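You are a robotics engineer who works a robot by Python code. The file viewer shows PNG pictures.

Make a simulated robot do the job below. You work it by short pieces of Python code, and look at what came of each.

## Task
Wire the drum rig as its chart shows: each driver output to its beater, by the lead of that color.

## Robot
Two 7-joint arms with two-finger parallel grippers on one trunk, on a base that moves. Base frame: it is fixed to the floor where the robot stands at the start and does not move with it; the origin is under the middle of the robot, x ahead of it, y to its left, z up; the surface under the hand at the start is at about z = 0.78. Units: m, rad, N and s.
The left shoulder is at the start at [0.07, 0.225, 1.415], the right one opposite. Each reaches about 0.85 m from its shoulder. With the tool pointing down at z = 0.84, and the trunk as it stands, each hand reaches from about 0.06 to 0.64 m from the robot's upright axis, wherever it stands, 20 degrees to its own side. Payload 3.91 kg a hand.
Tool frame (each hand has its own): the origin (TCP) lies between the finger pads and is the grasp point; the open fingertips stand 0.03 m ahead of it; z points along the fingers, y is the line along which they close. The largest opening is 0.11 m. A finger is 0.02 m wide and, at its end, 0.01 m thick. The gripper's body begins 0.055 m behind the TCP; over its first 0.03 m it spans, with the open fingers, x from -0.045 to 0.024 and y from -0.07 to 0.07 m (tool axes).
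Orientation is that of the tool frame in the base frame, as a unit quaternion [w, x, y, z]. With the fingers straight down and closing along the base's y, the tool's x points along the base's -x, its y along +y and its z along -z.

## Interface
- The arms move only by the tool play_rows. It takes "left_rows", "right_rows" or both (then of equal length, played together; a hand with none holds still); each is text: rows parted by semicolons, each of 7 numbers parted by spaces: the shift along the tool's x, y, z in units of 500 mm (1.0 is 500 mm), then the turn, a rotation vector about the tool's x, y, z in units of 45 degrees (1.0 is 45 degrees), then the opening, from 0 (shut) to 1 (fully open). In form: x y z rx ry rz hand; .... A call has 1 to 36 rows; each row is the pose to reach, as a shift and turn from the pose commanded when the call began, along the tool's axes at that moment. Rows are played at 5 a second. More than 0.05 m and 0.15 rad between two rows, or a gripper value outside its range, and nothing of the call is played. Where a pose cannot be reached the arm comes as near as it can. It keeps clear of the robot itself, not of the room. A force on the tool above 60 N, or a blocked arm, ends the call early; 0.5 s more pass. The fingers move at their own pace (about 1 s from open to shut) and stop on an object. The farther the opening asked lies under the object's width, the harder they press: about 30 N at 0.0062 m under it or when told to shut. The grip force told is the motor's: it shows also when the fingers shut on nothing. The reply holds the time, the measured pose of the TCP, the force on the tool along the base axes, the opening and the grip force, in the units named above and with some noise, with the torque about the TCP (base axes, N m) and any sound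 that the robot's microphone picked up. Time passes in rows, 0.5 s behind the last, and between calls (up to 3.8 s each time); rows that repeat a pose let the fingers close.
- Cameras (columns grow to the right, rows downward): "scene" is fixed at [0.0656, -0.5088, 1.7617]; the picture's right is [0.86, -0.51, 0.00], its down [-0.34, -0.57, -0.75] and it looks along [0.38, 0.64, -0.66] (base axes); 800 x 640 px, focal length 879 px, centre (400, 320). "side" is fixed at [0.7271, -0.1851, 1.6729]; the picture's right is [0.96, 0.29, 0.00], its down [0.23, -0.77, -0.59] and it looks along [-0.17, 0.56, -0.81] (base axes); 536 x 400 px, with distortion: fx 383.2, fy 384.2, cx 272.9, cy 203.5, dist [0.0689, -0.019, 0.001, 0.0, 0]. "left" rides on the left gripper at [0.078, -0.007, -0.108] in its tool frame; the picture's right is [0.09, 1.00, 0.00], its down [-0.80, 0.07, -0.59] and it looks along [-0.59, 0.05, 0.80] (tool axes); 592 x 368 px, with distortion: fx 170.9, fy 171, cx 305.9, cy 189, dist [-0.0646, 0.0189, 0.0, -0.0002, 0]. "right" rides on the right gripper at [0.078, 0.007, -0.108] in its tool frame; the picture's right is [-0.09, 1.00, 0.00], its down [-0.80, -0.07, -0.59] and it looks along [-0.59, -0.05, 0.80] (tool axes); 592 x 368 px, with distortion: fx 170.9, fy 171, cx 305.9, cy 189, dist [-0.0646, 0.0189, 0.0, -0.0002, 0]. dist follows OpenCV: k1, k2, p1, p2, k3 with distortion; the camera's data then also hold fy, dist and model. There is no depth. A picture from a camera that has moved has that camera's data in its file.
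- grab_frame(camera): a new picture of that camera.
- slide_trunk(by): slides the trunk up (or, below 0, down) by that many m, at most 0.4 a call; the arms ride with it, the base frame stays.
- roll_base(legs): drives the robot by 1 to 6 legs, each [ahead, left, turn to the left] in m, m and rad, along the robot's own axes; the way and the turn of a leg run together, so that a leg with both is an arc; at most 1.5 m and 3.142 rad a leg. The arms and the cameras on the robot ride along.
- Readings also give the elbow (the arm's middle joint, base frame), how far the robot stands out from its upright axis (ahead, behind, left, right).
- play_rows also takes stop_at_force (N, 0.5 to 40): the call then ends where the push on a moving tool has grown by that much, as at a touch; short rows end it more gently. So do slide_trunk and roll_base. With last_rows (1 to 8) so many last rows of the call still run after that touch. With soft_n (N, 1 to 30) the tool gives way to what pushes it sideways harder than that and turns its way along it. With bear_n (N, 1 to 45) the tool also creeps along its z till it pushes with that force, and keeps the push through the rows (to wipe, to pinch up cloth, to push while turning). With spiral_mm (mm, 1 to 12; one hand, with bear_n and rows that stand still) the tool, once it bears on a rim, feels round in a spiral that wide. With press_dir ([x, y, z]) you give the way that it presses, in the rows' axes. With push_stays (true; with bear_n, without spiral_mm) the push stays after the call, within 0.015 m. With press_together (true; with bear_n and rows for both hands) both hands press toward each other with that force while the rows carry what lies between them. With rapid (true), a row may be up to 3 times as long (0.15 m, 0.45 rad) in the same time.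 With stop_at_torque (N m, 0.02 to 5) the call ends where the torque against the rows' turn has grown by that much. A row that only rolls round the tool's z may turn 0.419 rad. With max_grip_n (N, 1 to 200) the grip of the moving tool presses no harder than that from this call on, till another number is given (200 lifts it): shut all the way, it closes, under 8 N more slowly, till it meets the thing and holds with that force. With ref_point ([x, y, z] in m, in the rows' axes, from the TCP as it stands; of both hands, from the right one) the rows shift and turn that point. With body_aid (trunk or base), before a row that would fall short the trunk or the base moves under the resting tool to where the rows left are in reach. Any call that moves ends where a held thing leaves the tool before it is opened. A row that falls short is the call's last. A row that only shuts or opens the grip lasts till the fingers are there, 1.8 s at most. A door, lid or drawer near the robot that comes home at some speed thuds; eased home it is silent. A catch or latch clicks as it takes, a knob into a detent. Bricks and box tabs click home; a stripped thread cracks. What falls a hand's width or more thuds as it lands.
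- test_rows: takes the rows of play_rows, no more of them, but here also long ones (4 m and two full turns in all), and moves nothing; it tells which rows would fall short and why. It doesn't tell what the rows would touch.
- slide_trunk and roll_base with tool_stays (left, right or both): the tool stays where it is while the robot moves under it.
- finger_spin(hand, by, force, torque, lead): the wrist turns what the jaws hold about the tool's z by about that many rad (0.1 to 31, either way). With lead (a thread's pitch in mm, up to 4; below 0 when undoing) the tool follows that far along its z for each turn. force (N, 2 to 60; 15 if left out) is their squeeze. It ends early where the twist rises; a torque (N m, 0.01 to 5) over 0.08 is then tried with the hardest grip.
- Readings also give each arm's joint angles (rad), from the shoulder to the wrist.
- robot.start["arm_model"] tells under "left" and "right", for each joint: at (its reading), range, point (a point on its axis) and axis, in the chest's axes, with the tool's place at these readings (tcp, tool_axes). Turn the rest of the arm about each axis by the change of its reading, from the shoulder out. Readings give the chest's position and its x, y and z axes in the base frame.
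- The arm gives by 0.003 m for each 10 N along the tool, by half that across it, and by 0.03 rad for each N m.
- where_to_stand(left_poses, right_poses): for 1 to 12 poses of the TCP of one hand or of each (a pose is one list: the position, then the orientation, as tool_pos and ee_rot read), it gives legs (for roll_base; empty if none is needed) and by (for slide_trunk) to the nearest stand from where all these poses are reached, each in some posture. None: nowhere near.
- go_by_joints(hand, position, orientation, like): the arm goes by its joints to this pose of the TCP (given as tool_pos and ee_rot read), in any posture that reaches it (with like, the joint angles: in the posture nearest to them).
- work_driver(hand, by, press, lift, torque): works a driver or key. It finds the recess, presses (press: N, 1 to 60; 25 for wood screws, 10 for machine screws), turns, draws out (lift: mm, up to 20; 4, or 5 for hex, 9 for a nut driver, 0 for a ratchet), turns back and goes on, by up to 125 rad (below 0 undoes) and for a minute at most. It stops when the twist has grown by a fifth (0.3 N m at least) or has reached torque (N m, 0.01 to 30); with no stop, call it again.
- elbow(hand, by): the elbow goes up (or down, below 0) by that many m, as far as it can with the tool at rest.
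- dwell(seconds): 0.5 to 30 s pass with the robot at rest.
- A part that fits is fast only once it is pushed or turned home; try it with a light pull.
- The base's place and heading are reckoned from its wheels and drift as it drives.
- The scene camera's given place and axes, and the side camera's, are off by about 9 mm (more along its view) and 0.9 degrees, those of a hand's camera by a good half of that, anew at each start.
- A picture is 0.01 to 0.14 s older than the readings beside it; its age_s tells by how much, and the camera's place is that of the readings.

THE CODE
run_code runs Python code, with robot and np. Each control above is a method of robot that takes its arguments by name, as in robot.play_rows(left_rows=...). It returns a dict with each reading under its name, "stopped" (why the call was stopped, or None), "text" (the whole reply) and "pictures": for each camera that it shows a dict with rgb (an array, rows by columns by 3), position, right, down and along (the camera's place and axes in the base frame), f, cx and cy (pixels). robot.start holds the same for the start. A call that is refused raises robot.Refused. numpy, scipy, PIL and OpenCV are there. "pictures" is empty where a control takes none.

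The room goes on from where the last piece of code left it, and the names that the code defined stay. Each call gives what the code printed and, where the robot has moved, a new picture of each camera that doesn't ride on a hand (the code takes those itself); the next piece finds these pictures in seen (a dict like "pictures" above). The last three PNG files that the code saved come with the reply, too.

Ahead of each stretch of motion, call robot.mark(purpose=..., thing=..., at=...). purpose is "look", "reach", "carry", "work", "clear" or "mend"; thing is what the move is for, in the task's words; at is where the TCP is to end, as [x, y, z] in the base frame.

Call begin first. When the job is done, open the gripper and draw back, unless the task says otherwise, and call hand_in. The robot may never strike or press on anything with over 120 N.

Request:
begin()

```text
The code runs in /workdir/runs/start0.
time_s: 0.0
left_tool_pos: [0.3589, 0.5085, 1.1742]
left_ee_rot: [-0.001, -0.001, 1.0, -0.001]
left_wrist_force: [0.5, 0.1, -0.8]
left_torque: [-0.02, 0.0, 0.01]
left_grip_width: 0.11
left_grasp_force: 0.1
left_joint angles: [0.148, 1.906, -0.354, 1.848, -1.29, 0.264, 1.803]
left_elbow: [0.075, 0.5105, 1.5114]
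right_tool_pos: [0.4418, 0.018, 1.0441]
right_ee_rot: [-0.001, 0.0, 1.0, -0.001]
right_wrist_force: [-0.6, 0.4, -0.5]
right_torque: [0.0, -0.03, -0.01]
right_grip_width: 0.1101
right_grasp_force: 0.1
right_joint angles: [0.229, -0.124, -0.588, 1.662, 0.073, -1.92, 0.529]
right_elbow: [0.1514, -0.1785, 1.1292]
trunk travel left (down, up): [-0.91, 0.03]
robot x, y, heading: [0.001, -0.0025, -0.003]
stands out: [0.494, 0.265, 0.58, 0.283]
chest position: [0.0037, 0.0036, 1.4149]
chest axes: [[1.0, 0.0, -0.0029], [0.0, 1.0, -0.0024], [0.0029, 0.0024, 1.0]]
at 0 s; pictures: scene, side
```

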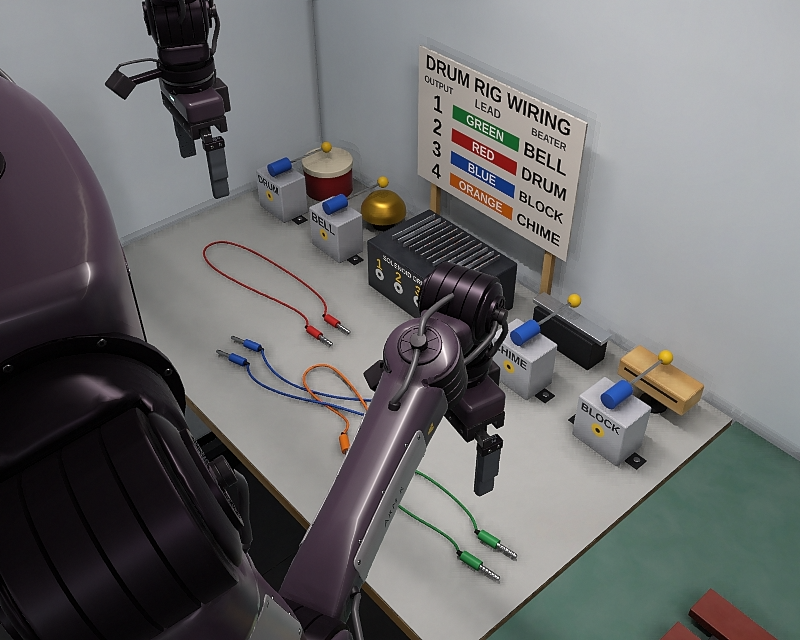

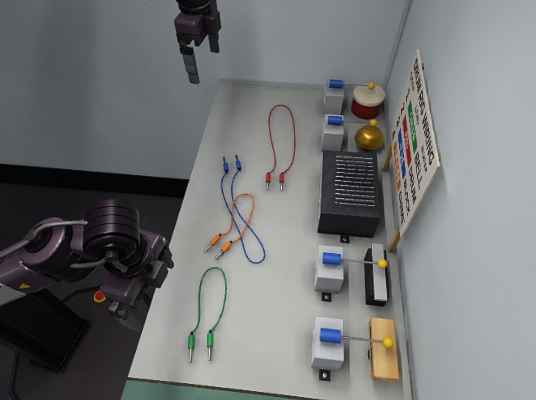

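```python
from PIL import Image
import cv2, os
print(robot.start.keys())
print(robot.start['arm_model'])
P={}
for c in ['scene','side','left','right']:
    r=robot.grab_frame(camera=c)
    p=r['pictures'][c]; P[c]=p
    print(c,{k:v for k,v in p.items() if k!='rgb'})
def save(name,rgb,scale=1,box=None):
    im=Image.fromarray(np.asarray(rgb).astype(np.uint8))
    if box: im=im.crop(box)
    im=im.resize((int(im.width*scale),int(im.height*scale)),Image.LANCZOS)
    im.save(name)
save('l.png',P['left']['rgb'],2)
save('r.png',P['right']['rgb'],2)
save('s.png',P['side']['rgb'],3,(130,50,450,400))
print(os.getcwd())
```

```text
dict_keys(['stopped', 'text', 'time_s', 'left_tool_pos', 'left_ee_rot', 'left_wrist_force', 'left_torque', 'left_grip_width', 'left_grasp_force', 'left_joint angles', 'left_elbow', 'right_tool_pos', 'right_ee_rot', 'right_wrist_force', 'right_torque', 'right_grip_width', 'right_grasp_force', 'right_joint angles', 'right_elbow', 'trunk travel left (down, up)', 'robot x, y, heading', 'stands out', 'chest position', 'chest axes', 'pictures', 'arm_model'])
{'left': {'at': [0.14835, 1.9052, -0.35378, 1.84813, -1.28945, 0.26354, 1.80275], 'range': [[-1.15192, 2.96706], [-0.40143, 2.56563], [-2.56563, 2.56563], [0.03491, 2.51327], [-1.46608, 1.46608], [-2.00713, 2.00713], [-3.00197, 3.00197]], 'point': [[0.0659, 0.1515, 0.0008], [0.0659, 0.2215, 0.0009], [0.0614, 0.3065, 0.0303], [0.0706, 0.507, 0.0953], [0.3466, 0.4834, 0.0252], [0.3513, 0.5026, -0.0471], [0.3516, 0.5028, -0.1021]], 'axis': [[0.0, -1.0, -0.0024], [0.9886, -0.0004, 0.1507], [0.0495, -0.9438, -0.3267], [-0.209, 0.3101, -0.9275], [-0.2198, -0.939, -0.2644], [-0.9734, 0.2289, -0.0035], [-0.0043, -0.0032, 1.0]], 'slides': [False, False, False, False, False, False, False], 'tcp': [0.3522, 0.5033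, -0.2371], 'tool_axes': [[-1.0, -0.001, -0.0043], [-0.0011, 1.0, 0.0032], [0.0043, 0.0032, -1.0]]}, 'right': {'at': [0.22881, -0.12444, -0.58765, 1.6619, 0.074, -1.91916, 0.52901], 'range': [[-1.15192, 2.96706], [-0.40143, 2.56563], [-2.56563, 2.56563], [0.03491, 2.51327], [-1.46608, 1.46608], [-2.00713, 2.00713], [-3.00197, 3.00197]], 'point': [[0.0659, -0.1584, 0.0], [0.0659, -0.2284, -0.0002], [0.0864, -0.2171, -0.0871], [0.1501, -0.1795, -0.2846], [0.3756, -0.0233, -0.2047], [0.4364, 0.0121, -0.1787], [0.4366, 0.0124, -0.2337]], 'axis': [[0.0, -1.0, -0.0024], [-0.9733, 0.0006, -0.2297], [0.2279, 0.1265, -0.9654], [0.5633, -0.8259, 0.0248], [0.2992, 0.176, -0.9378], [0.5048, -0.8633, -0.0009], [0.0048, 0.0038, -1.0]], 'slides': [False, False, False, False, False, False, False], 'tcp': [0.4373, 0.0129, -0.3686], 'tool_axes': [[-1.0, -0.0001, -0.0048], [-0.0001, 1.0, 0.0038], [0.0048, 0.0038, -1.0]]}}
scene {'position': array([ 0.0656, -0.5088,  1.7617]), 'right': array([ 0.8591, -0.5118,  0.    ]), 'down': array([-0.3392, -0.5695, -0.7487]), 'along': array([ 0.3832,  0.6433, -0.6629]), 'f': 879.2, 'cx': 400.0, 'cy': 320.0, 'age_s': 0.039}
side {'position': array([ 0.7271, -0.1851,  1.6729]), 'right': array([0.9568, 0.2908, 0.    ]), 'down': array([ 0.235 , -0.7731, -0.5891]), 'along': array([-0.1713,  0.5637, -0.808 ]), 'f': 383.2, 'cx': 272.9, 'cy': 203.5, 'fy': 384.2, 'dist': array([ 0.0689, -0.019 ,  0.001 ,  0.    ,  0.    ]), 'model': 'radial', 'age_s': 0.024}
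left {'position': array([0.2822, 0.5037, 1.2808]), 'right': array([-8.86e-02,  9.96e-01, -7.00e-04]), 'down': array([0.8012, 0.0717, 0.5942]), 'along': array([ 0.5918,  0.052 , -0.8044]), 'f': 170.9, 'cx': 305.9, 'cy': 189.0, 'fy': 171.0, 'dist': array([-0.0646,  0.0189,  0.    , -0.0002,  0.    ]), 'model': 'radial', 'age_s': 0.036}
right {'position': array([0.3658, 0.0246, 1.1532]), 'right': array([ 0.088 ,  0.9961, -0.0015]), 'down': array([ 0.802 , -0.07  ,  0.5931]), 'along': array([ 0.5907, -0.0534, -0.8051]), 'f': 170.9, 'cx': 305.9, 'cy': 189.0, 'fy': 171.0, 'dist': array([-0.0646,  0.0189,  0.    , -0.0002,  0.    ]), 'model': 'radial', 'age_s': 0.047}
/workdir/runs/start0
at 0 s; pictures: l.png, r.png, s.png
```

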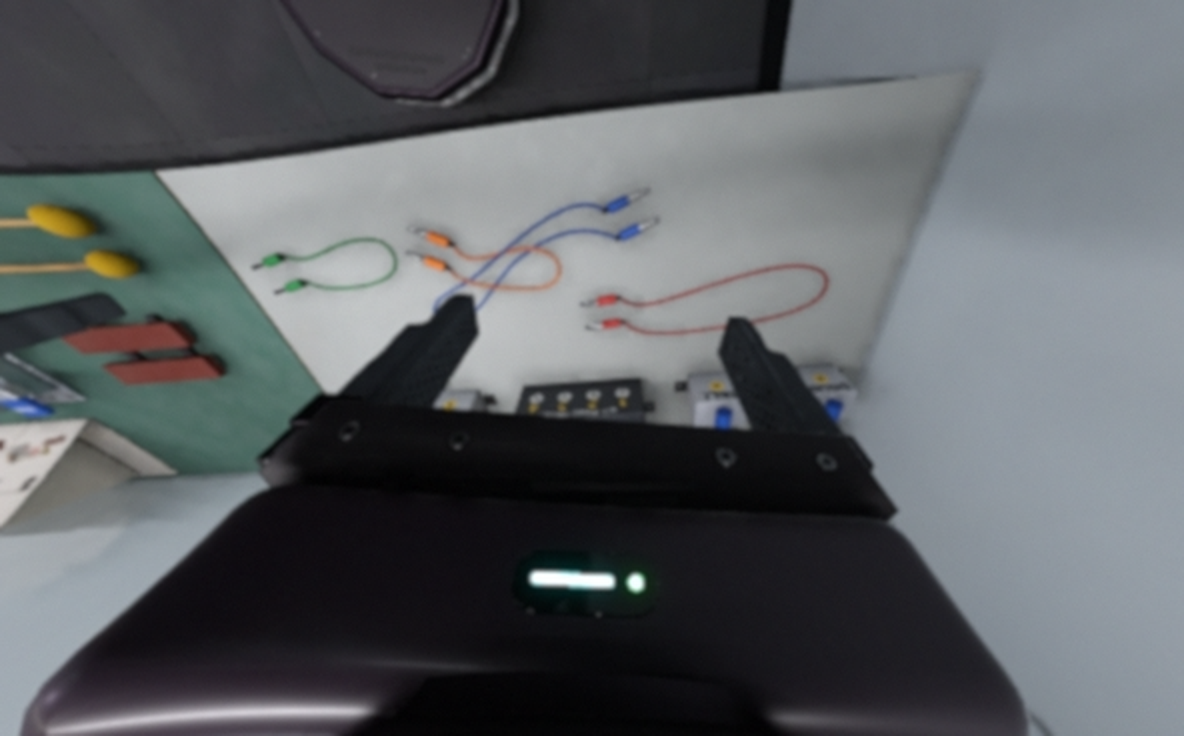

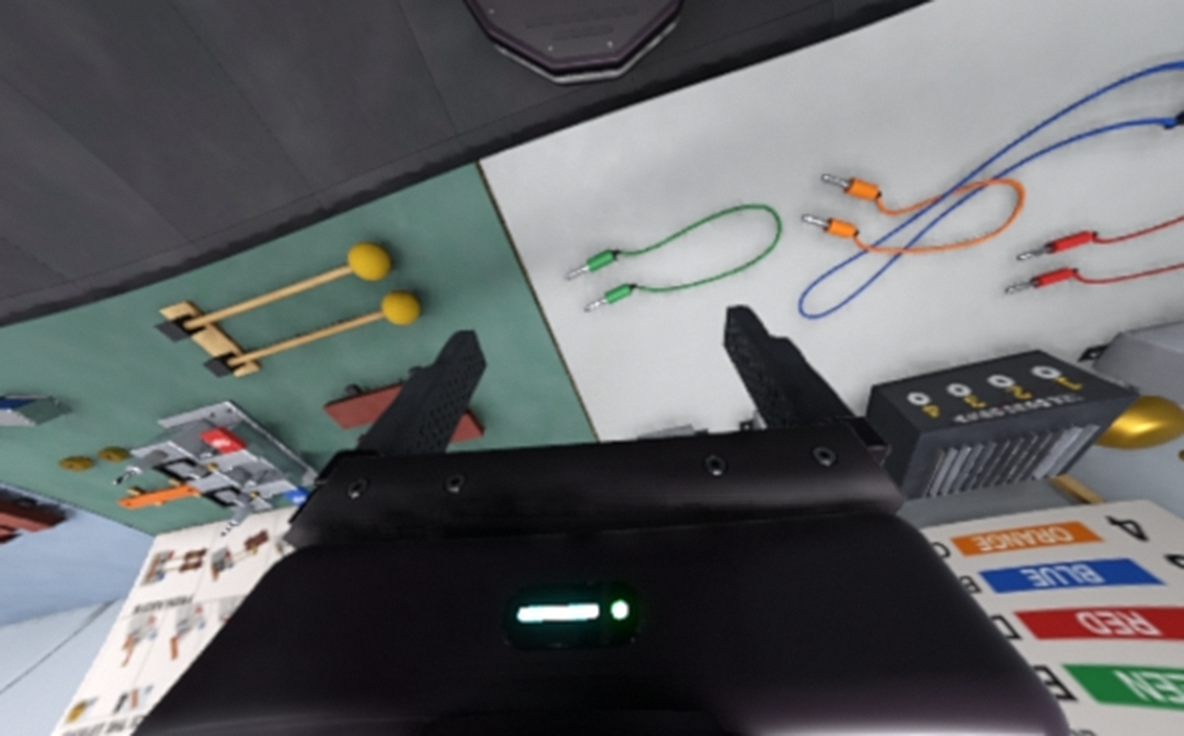

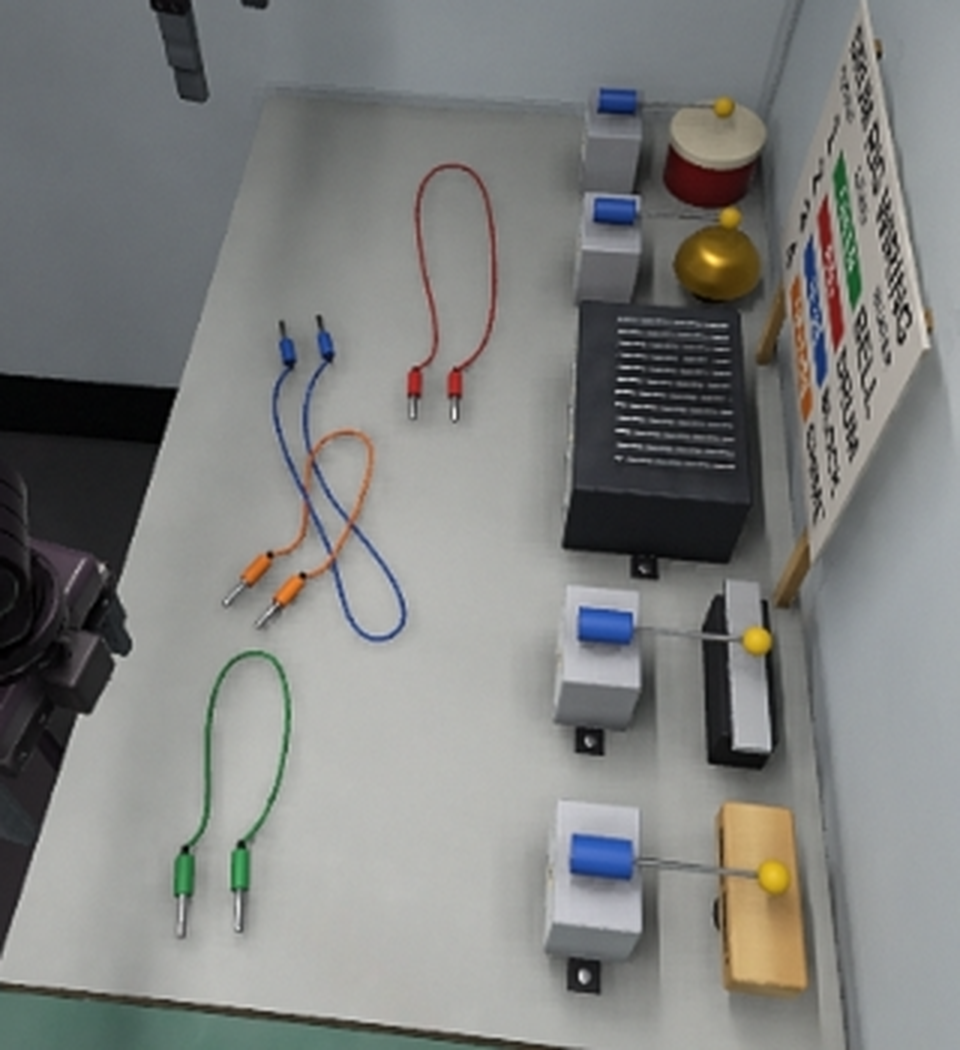

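```python
def avg(c,n=8):
    L=[robot.grab_frame(camera=c)['pictures'][c] for i in range(n)]
    p=dict(L[-1]); p['rgb']=np.mean([l['rgb'].astype(float) for l in L],0).round().astype(np.uint8)
    for k in ['position','right','down','along']: p[k]=np.mean([l[k] for l in L],0)
    return p
for c in ['scene','side','left','right']: P[c]=avg(c)
P0=dict(P)
save('a.png',P['scene']['rgb'],4,(190,130,460,370))
save('b.png',P['scene']['rgb'],4,(440,270,720,600))
save('c.png',P['right']['rgb'],5,(380,60,592,260))
```

```text
at 0 s; pictures: a.png, b.png, c.png
```

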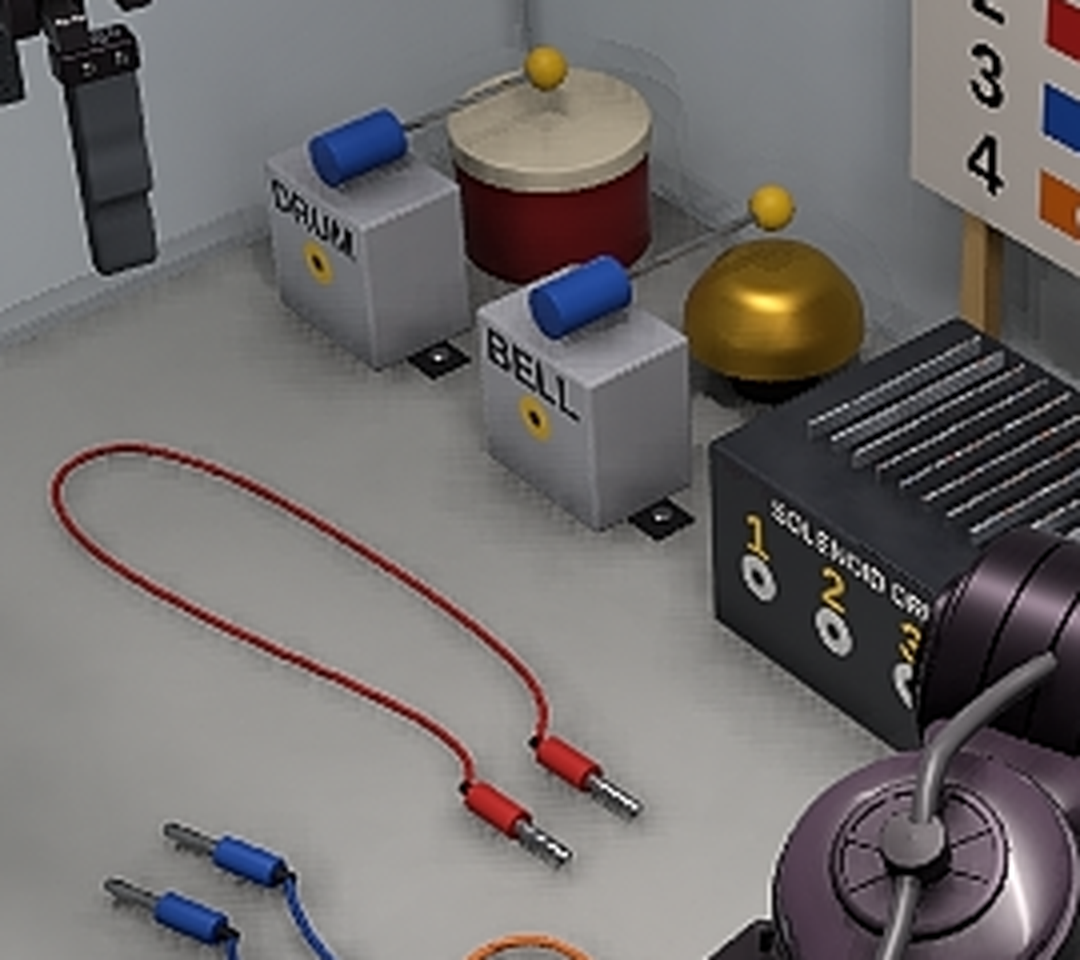

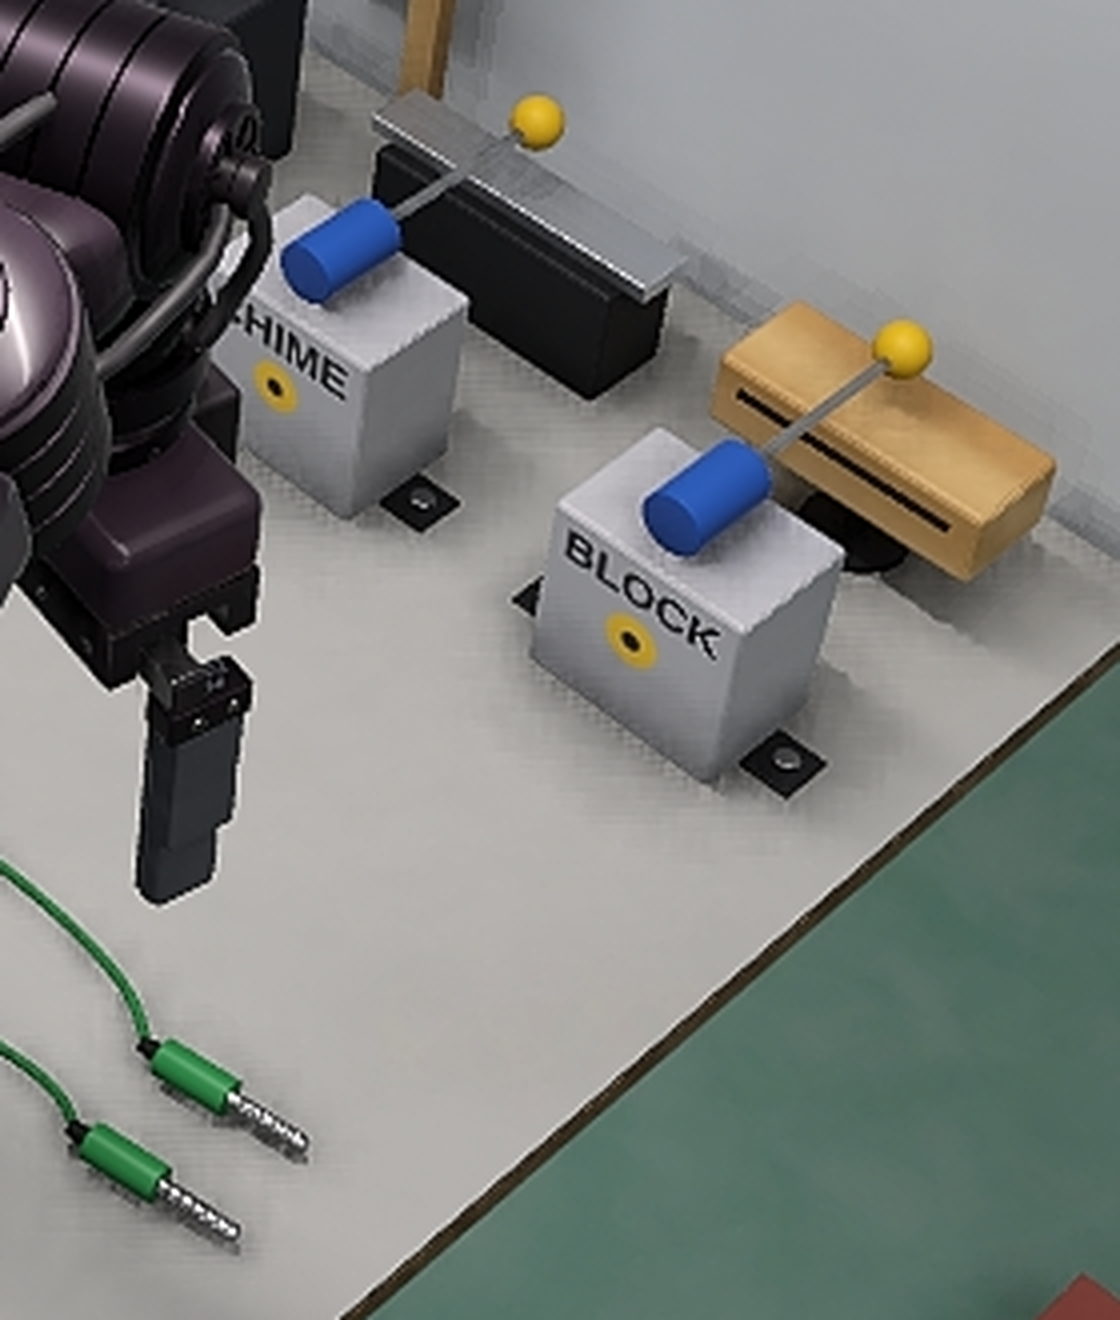

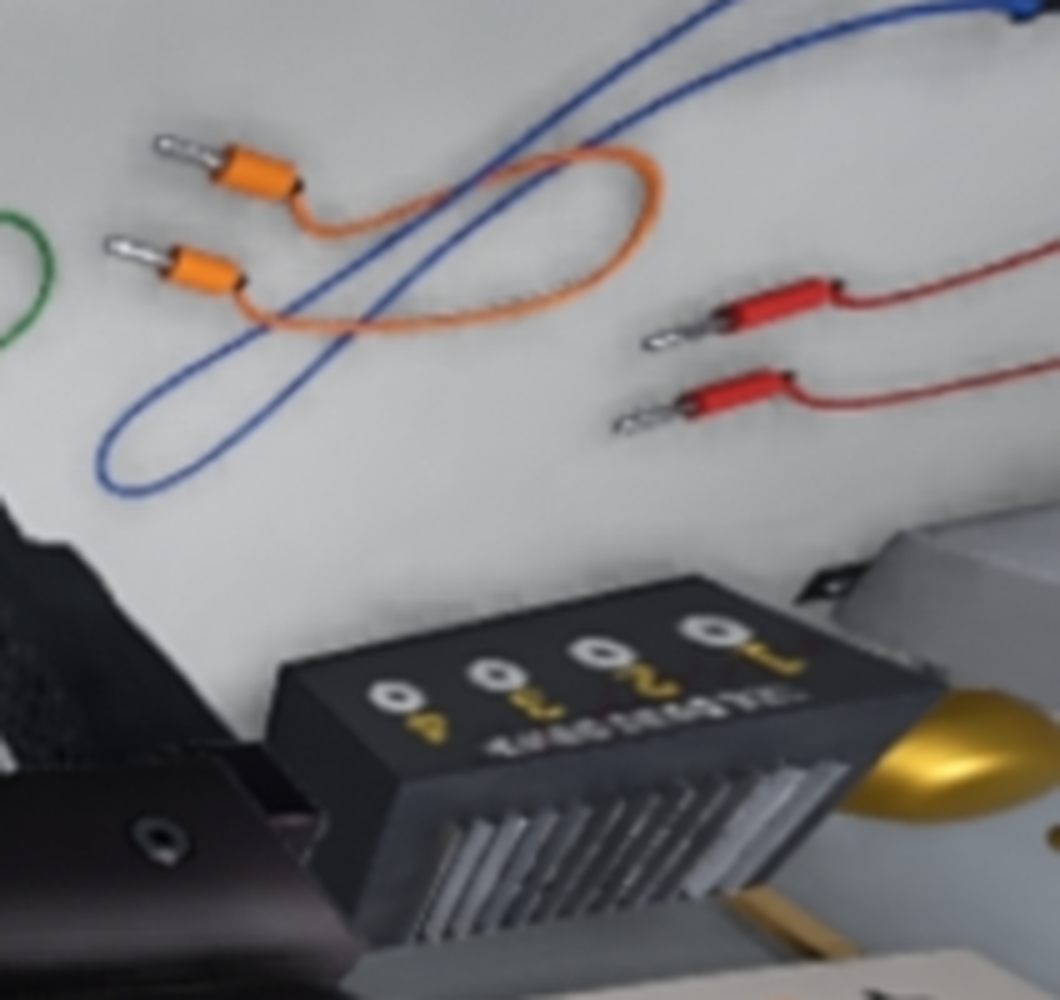

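```python
from scipy.spatial.transform import Rotation as Rot
from scipy.optimize import least_squares
from PIL import ImageDraw
def Kd(p):
    K=np.array([[p['f'],0,p['cx']],[0,p.get('fy',p['f']),p['cy']],[0,0,1.]])
    return K,np.array(p.get('dist',np.zeros(5)),float)
def Rcam(p):
    M=np.array([p['right'],p['down'],p['along']]).T
    u,s,vt=np.linalg.svd(M); return u@vt
def proj(p,X):
    X=np.atleast_2d(X).astype(float); K,d=Kd(p)
    Y=(X-p['position'])@Rcam(p)
    return cv2.projectPoints(Y,np.zeros(3),np.zeros(3),K,d)[0].reshape(-1,2)
def ray(p,uv):
    K,d=Kd(p)
    n=cv2.undistortPointsIter(np.array([[uv]],float),K,d,None,None,(3,100,1e-10))[0,0]
    v=Rcam(p)@np.array([n[0],n[1],1.]); return v/np.linalg.norm(v)
def onz(p,uv,z):
    v=ray(p,uv); return p['position']+v*(z-p['position'][2])/v[2]
def onx(p,uv,x):
    v=ray(p,uv); return p['position']+v*(x-p['position'][0])/v[0]
def tri(obs):
    A=np.zeros((3,3));b=np.zeros(3)
    for p,uv in obs:
        v=ray(p,uv);M=np.eye(3)-np.outer(v,v);A+=M;b+=M@p['position']
    return np.linalg.solve(A,b)
def zoom(name,p,box,s,pts=None,step=10):
    rgb=p['rgb'] if isinstance(p,dict) else p
    im=Image.fromarray(rgb).crop(box); im=im.resize((im.width*s,im.height*s),Image.BICUBIC)
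    d=ImageDraw.Draw(im)
    for x in range((box[0]+step-1)//step*step,box[2],step):
        X=(x-box[0]+.5)*s; d.line([X,0,X,6],fill=(255,0,255)); d.text((X+2,6),str(x),fill=(255,0,255))
    for y in range((box[1]+step-1)//step*step,box[3],step):
        Y=(y-box[1]+.5)*s; d.line([0,Y,6,Y],fill=(255,0,255)); d.text((8,Y-4),str(y),fill=(255,0,255))
    if pts is not None:
        for u,v in pts:
            X=(u-box[0]+.5)*s;Y=(v-box[1]+.5)*s
            d.line([X-5,Y,X+5,Y],fill=(0,255,255));d.line([X,Y-5,X,Y+5],fill=(0,255,255))
    if name: im.save(name)
    return im
zoom('a.png',P['side'],(170,130,310,380),5)
zoom('b.png',P['left'],(110,80,450,220),4)
zoom('c.png',P['right'],(230,60,450,180),6)
```

```text
at 0 s; pictures: a.png, b.png, c.png
```

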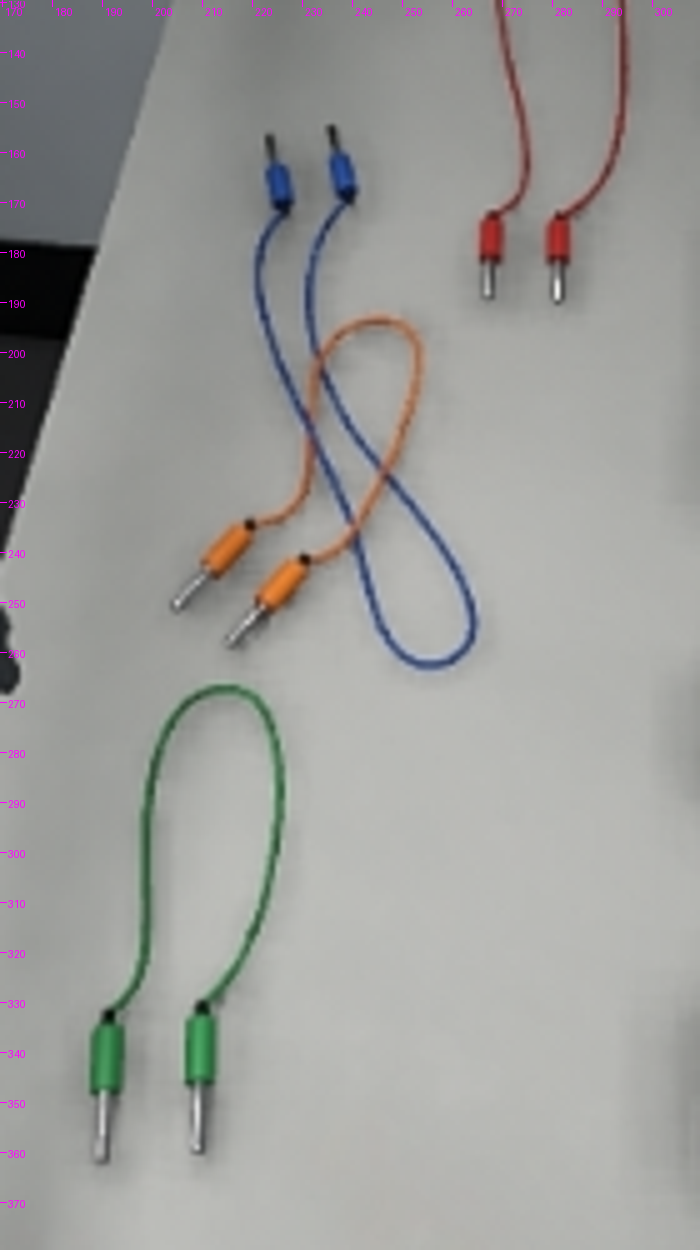

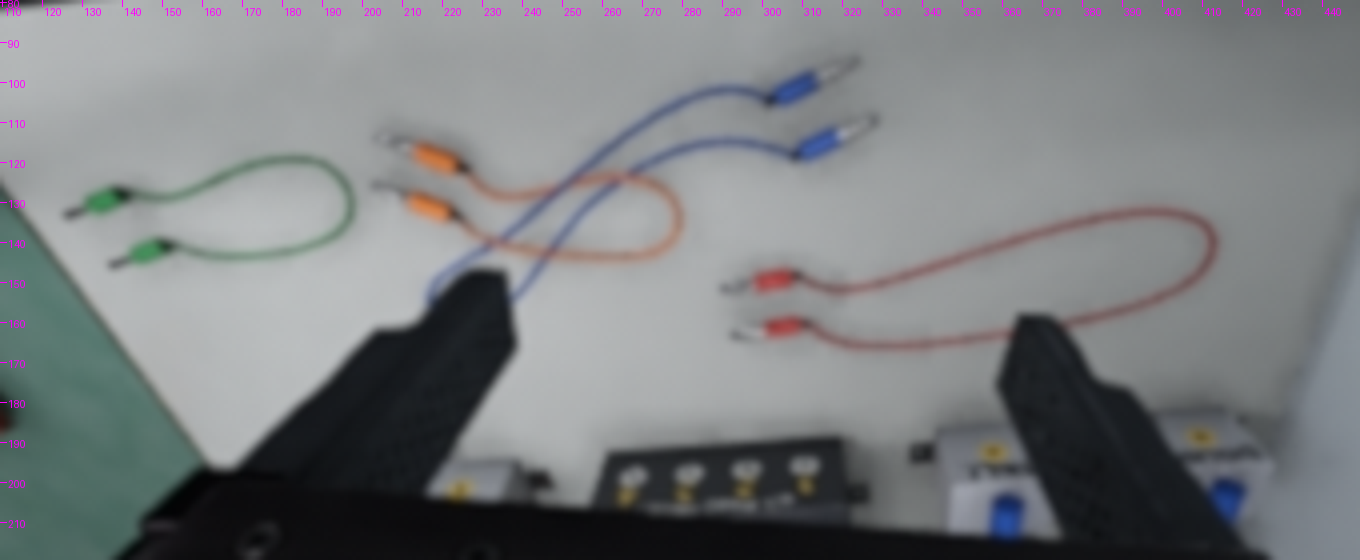

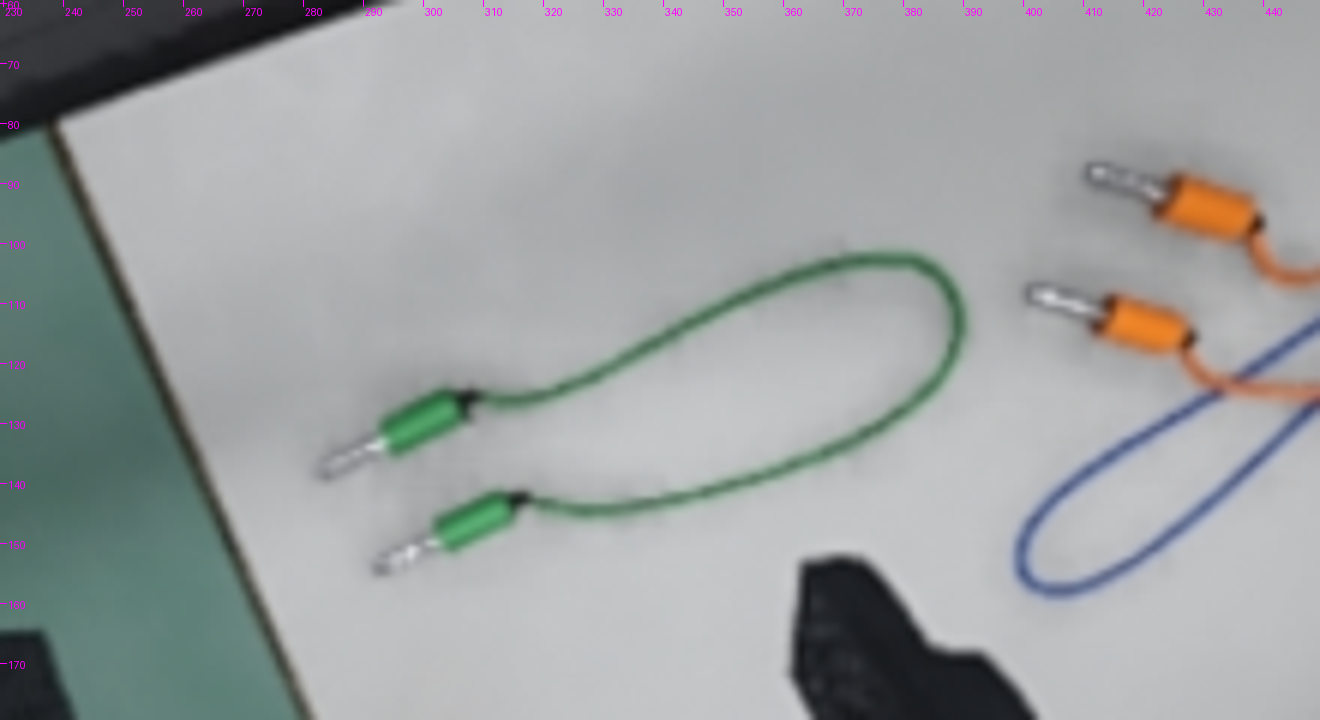

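```python
O={'scene':dict(drum=(268.75,195.25),bell=(323.25,234.25),o1=(379.25,274),o2=(398,287.5),bdrum=(325.75,146.25),bbell=(382.5,181),rA=(313.75,332),rB=(331.5,320.5),bA=(237,358.75),bB=(251.5,344.5),sbell=(354.5,258.75),chime=(508.25,366),block=(597.25,429.75),bchime=(573.75,300),bblock=(665.25,356.75),schime=(544.75,394.25),sblock=(636.25,459.25),gA=(470.75,560),gB=(488.5,538.25)),
'side':dict(bdrum=(370.8,85.2),bbell=(373.2,121.8),bchime=(381.8,263.2),bblock=(387.2,341.8),schime=(326.2,296.5),sblock=(324.2,374.8),rA=(267.7,177.1),rB=(281.1,177.5),bA=(225.3,166.5),bB=(237.9,164.3),oA=(214.9,239.3),oB=(225.9,246.5),gA=(190.7,340.9),gB=(209.5,338.9)),
'left':dict(gA=(135.25,129.75),gB=(146.5,142.25),oA=(218.5,119.25),oB=(216.75,131.25),bA=(308.5,101.5),bB=(314,115.5),rA=(303,149.5),rB=(305.5,161.25),o1=(310.75,196),o2=(296.25,196.75),o3=(281.75,197.75),o4=(267.75,198.5),bell=(357.75,192.5),drum=(409.75,188.5),chime=(224.5,201.75),sbell=(339.8,192.6)),
'right':dict(gA=(299.7,130),gB=(308.8,146.3),oA=(431.2,94),oB=(420,113.5),rA=(535.1,120.3),rB=(526.5,138.3),o1=(522.9,185.5),o2=(499.9,190.1),o3=(478.7,194.3),o4=(458.9,198.7),sbell=(546.3,176.7))}
def corr(p,c):
    q=dict(p); R=Rcam(p); R2=R@Rot.from_rotvec(c[:3]).as_matrix()
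    q['position']=p['position']+R@c[3:]; q['right'],q['down'],q['along']=R2.T; return q
cams=['scene','side','left','right']
names=sorted({n for c in O for n in O[c]})
X0={}
for n in names:
    ob=[(P0[c],O[c][n]) for c in cams if n in O[c]]
    X0[n]=tri(ob) if len(ob)>1 else onx(*ob[0],0.75)
sig={'scene':(.009,.005),'side':(.009,.005),'left':(.005,.003),'right':(.005,.003)}
def res(v):
    C={c:v[6*i:6*i+6] for i,c in enumerate(cams)}
    X={n:v[24+3*i:27+3*i] for i,n in enumerate(names)}
    r=[]
    for c in cams:
        q=corr(P0[c],C[c]); ns=list(O[c])
        r+=list(((proj(q,[X[n] for n in ns])-np.array([O[c][n] for n in ns]))/0.4).ravel())
        r+=list(C[c][:3]/sig[c][0])+list(C[c][3:]/sig[c][1])
    zs=np.array([X[n][2] for n in ['gA','gB','oA','oB','rA','rB','bA','bB']]); r+=list((zs-zs.mean())/0.0005)
    zs=np.array([X[n][2] for n in ['drum','bell','chime','block']]); r+=list((zs-zs.mean())/0.0005)
    zs=np.array([X[n][2] for n in ['o1','o2','o3','o4']]); r+=list((zs-zs.mean())/0.0005)
    zs=np.array([X[n][2] for n in ['sbell','schime','sblock']]); r+=list((zs-zs.mean())/0.0005)
    return np.array(r)
s=least_squares(res,np.r_[np.zeros(24),np.concatenate([X0[n] for n in names])],x_scale=0.01)
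C={c:s.x[6*i:6*i+6] for i,c in enumerate(cams)}
X={n:s.x[24+3*i:27+3*i] for i,n in enumerate(names)}
np.set_printoptions(precision=4,suppress=True,linewidth=150)
print(s.cost,len(s.fun)-len(s.x))
for c in cams: print(c,C[c])
cov=np.linalg.inv(s.jac.T@s.jac); sd=np.sqrt(np.diag(cov))
for i,n in enumerate(names): print(n,X[n],X0[n],sd[24+3*i:27+3*i])
Q={c:corr(P0[c],C[c]) for c in cams}
```

```text
15.648037227294413 70
scene [ 0.0101 -0.005   0.0011  0.0007 -0.0043 -0.0033]
side [-0.0061 -0.0037  0.0014  0.0006 -0.0012  0.0007]
left [-0.002  -0.0038 -0.0036 -0.0022  0.0009  0.0005]
right [-0.0007  0.0094  0.0093  0.0014 -0.0026  0.0007]
bA [0.3608 0.5125 0.7927] [0.3608 0.5172 0.7772] [0.0026 0.0029 0.0033]
bB [0.3943 0.5314 0.7928] [0.395  0.5362 0.7778] [0.0026 0.003  0.0033]
bbell [0.7568 0.7301 0.8829] [0.7619 0.7388 0.8664] [0.0036 0.0048 0.004 ]
bblock [0.8758 0.1027 0.88  ] [0.8855 0.1083 0.8543] [0.0035 0.0027 0.004 ]
bchime [0.8438 0.2736 0.8802] [0.8522 0.2819 0.8564] [0.0034 0.003  0.0039]
bdrum [0.7234 0.8984 0.8836] [0.728  0.9059 0.8686] [0.0038 0.0058 0.0042]
bell [0.6154 0.7033 0.8287] [0.6353 0.7229 0.7891] [0.0033 0.0041 0.0036]
block [0.7333 0.0751 0.8287] [0.75   0.0778 0.7916] [0.0032 0.0025 0.0036]
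chime [0.7014 0.2459 0.8287] [0.7098 0.2409 0.8085] [0.003  0.0026 0.0035]
drum [0.5832 0.8748 0.8287] [0.6128 0.9242 0.77  ] [0.0035 0.0051 0.0036]
gA [0.4735 0.0079 0.7927] [0.4747 0.0044 0.7824] [0.0025 0.0021 0.0033]
gB [0.5118 0.0236 0.7926] [0.5134 0.0205 0.7819] [0.0025 0.0022 0.0033]
o1 [0.645  0.5481 0.8283] [0.6526 0.5515 0.8099] [0.003  0.0033 0.0034]
o2 [0.6541 0.4989 0.8282] [0.6618 0.5014 0.81  ] [0.003  0.0031 0.0033]
o3 [0.6628 0.4495 0.8282] [0.6687 0.4527 0.8175] [0.0031 0.003  0.0033]
o4 [0.6717 0.4013 0.8283] [0.6772 0.4033 0.8183] [0.0031 0.0028 0.0033]
oA [0.4258 0.2665 0.7926] [0.426  0.2693 0.7865] [0.0025 0.0023 0.0033]
oB [0.4609 0.2546 0.7926] [0.4616 0.2573 0.7864] [0.0025 0.0023 0.0033]
rA [0.4959 0.5085 0.7925] [0.4984 0.5134 0.778 ] [0.0027 0.003  0.0033]
rB [0.5349 0.5192 0.7925] [0.538  0.5243 0.7781] [0.0028 0.0031 0.0033]
sbell [0.6546 0.6568 0.7865] [0.6638 0.6647 0.7641] [0.0033 0.0039 0.0037]
sblock [0.7739 0.0285 0.7867] [0.7799 0.0309 0.7626] [0.0032 0.0024 0.0037]
schime [0.7414 0.1995 0.7866] [0.7472 0.2053 0.7625] [0.0031 0.0025 0.0037]
at 0 s; pictures: none, as the robot has not moved
```

```python
th=np.radians(10.6); U=np.array([np.cos(th),np.sin(th),0]); V=np.array([-np.sin(th),np.cos(th),0]); Z=np.array([0,0,1.])
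def uv(p): p=np.asarray(p); return np.array([p@U,p@V,p[2]])
def xyz(u,v,z): return u*U+v*V+z*Z
for n in names: print(n,uv(X[n]))
zt=0.785
for nm,c,px in [('FL corner','side',(218,80)),('FR corner','side',(128,378)),('FR corner','right',(238.5,79.5)),('FL','left',(488,36)),('back L','side',(385,88)),('wall L','scene',(130,240)),('wall L','scene',(250,183)),('BR','scene',(733,420)),('front','scene',(200,408)),('front','scene',(400,620))]:
    print(nm,c,uv(onz(Q[c],px,zt)))
for px in [(235,0),(245,20),(265,37),(300,38),(320,30),(340,5)]: print('base',onz(Q['right'],px,0.1),onz(Q['right'],px,0.3))
print('wall floor',uv(onz(Q['side'],(0,184),0)),uv(onz(Q['side'],(180,197),0)))
# plug tips and tails in side view
T={'gA':((189.7,361.3),(191.3,332.3)),'gB':((209.2,359.5),(210,330.7)),'oA':((204.3,250.7),(219.4,234.4)),'oB':((215.3,258.3),(230.4,241.4)),'rA':((267.2,188.7),(268.1,172.3)),'rB':((281,189.5),(281.6,172.6)),'bA':((223.3,156.6),(226.2,171.3)),'bB':((235.7,154.7),(239,169.3))}
for n,(a,b) in T.items():
    A=onz(Q['side'],a,0.7926);B=onz(Q['side'],b,0.7926); d=A-B
    print(n,np.linalg.norm(d),np.degrees(np.arctan2(d[1],d[0])),np.linalg.norm(A-X[n]))
# top-down views
def topdown(p,z,u0=0.3,u1=0.95,v0=-0.2,v1=0.95,s=1000):
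    uu,vv=np.meshgrid(np.arange(u1,u0,-1/s),np.arange(v1,v0,-1/s),indexing='ij')
    Pts=uu[...,None]*U+vv[...,None]*V+z*Z
    m=proj(p,Pts.reshape(-1,3)).reshape(*uu.shape,2).astype(np.float32)
    im=Image.fromarray(cv2.remap(p['rgb'],m[...,0],m[...,1],cv2.INTER_CUBIC)); d=ImageDraw.Draw(im)
    st=0.1 if s<2500 else 0.02
    for u in np.arange(np.ceil(u0/st)*st,u1,st): d.line([0,(u1-u)*s,10,(u1-u)*s],fill='magenta'); d.text((12,(u1-u)*s-4),'%.2f'%u,fill='magenta')
    for v in np.arange(np.ceil(v0/st)*st,v1,st): d.line([(v1-v)*s,0,(v1-v)*s,10],fill='magenta'); d.text(((v1-v)*s,12),'%.2f'%v,fill='magenta')
    return im
topdown(Q['side'],0.79).save('a.png'); topdown(Q['scene'],0.79).save('b.png')
zoom('c.png',P['scene'],(280,350,380,470),8)
```

```text
bA [0.4489 0.4373 0.7927]
bB [0.4854 0.4498 0.7928]
bbell [0.8782 0.5784 0.8829]
bblock [ 0.8798 -0.0602  0.88  ]
bchime [0.8797 0.1137 0.8802]
bdrum [0.8763 0.75   0.8836]
bell [0.7343 0.5781 0.8287]
block [ 0.7346 -0.0611  0.8287]
chime [0.7347 0.1127 0.8287]
drum [0.7341 0.7526 0.8287]
gA [ 0.4669 -0.0794  0.7927]
gB [ 0.5074 -0.0709  0.7926]
o1 [0.7348 0.4201 0.8283]
o2 [0.7347 0.37   0.8282]
o3 [0.7341 0.3199 0.8282]
o4 [0.734  0.2709 0.8283]
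oA [0.4675 0.1836 0.7926]
oB [0.4999 0.1655 0.7926]
rA [0.581  0.4086 0.7925]
rB [0.6213 0.4119 0.7925]
sbell [0.7642 0.5252 0.7865]
sblock [ 0.7659 -0.1144  0.7867]
schime [0.7655 0.0597 0.7866]
FL corner side [0.3438 0.8547 0.785 ]
FR corner side [ 0.3518 -0.1641  0.785 ]
FR corner right [ 0.3483 -0.1617  0.785 ]
FL left [0.351  0.8482 0.785 ]
back L side [0.9504 0.8709 0.785 ]
wall L scene [0.4819 0.8585 0.785 ]
wall L scene [0.7672 0.8759 0.785 ]
BR scene [ 0.9384 -0.1624  0.785 ]
front scene [0.3497 0.3901 0.785 ]
front scene [ 0.3454 -0.0794  0.785 ]
base [ 0.0962 -0.2452  0.1   ] [ 0.1472 -0.1936  0.3   ]
base [ 0.1616 -0.2208  0.1   ] [ 0.2001 -0.1738  0.3   ]
base [ 0.2293 -0.1436  0.1   ] [ 0.255  -0.1113  0.3   ]
base [0.2487 0.0208 0.1   ] [0.2707 0.0218 0.3   ]
base [0.2278 0.1168 0.1   ] [0.2538 0.0995 0.3   ]
base [0.1518 0.2083 0.1   ] [0.1922 0.1736 0.3   ]
wall floor [-0.95    0.8523  0.    ] [0.0348 0.8708 0.    ]
gA 0.061400041057048806 -68.64458130093516 0.042225055427525665
gB 0.0613299624934341 -68.78112111388228 0.04292977385894633
oA 0.060141884267353146 -108.63836065332356 0.04229070620559214
oB 0.06075320884939131 -108.60348263948649 0.04248575925558473
rA 0.062340774888201 -75.02937547489822 0.04265967514628429
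rB 0.0641048946026464 -75.34815443280434 0.04455288244817296
bA 0.061002172914860604 119.40837862549158 0.04139823218250938
bB 0.061109793173387876 119.5283372301244 0.04089939144795121
at 0 s; pictures: a.png, b.png, c.png
```

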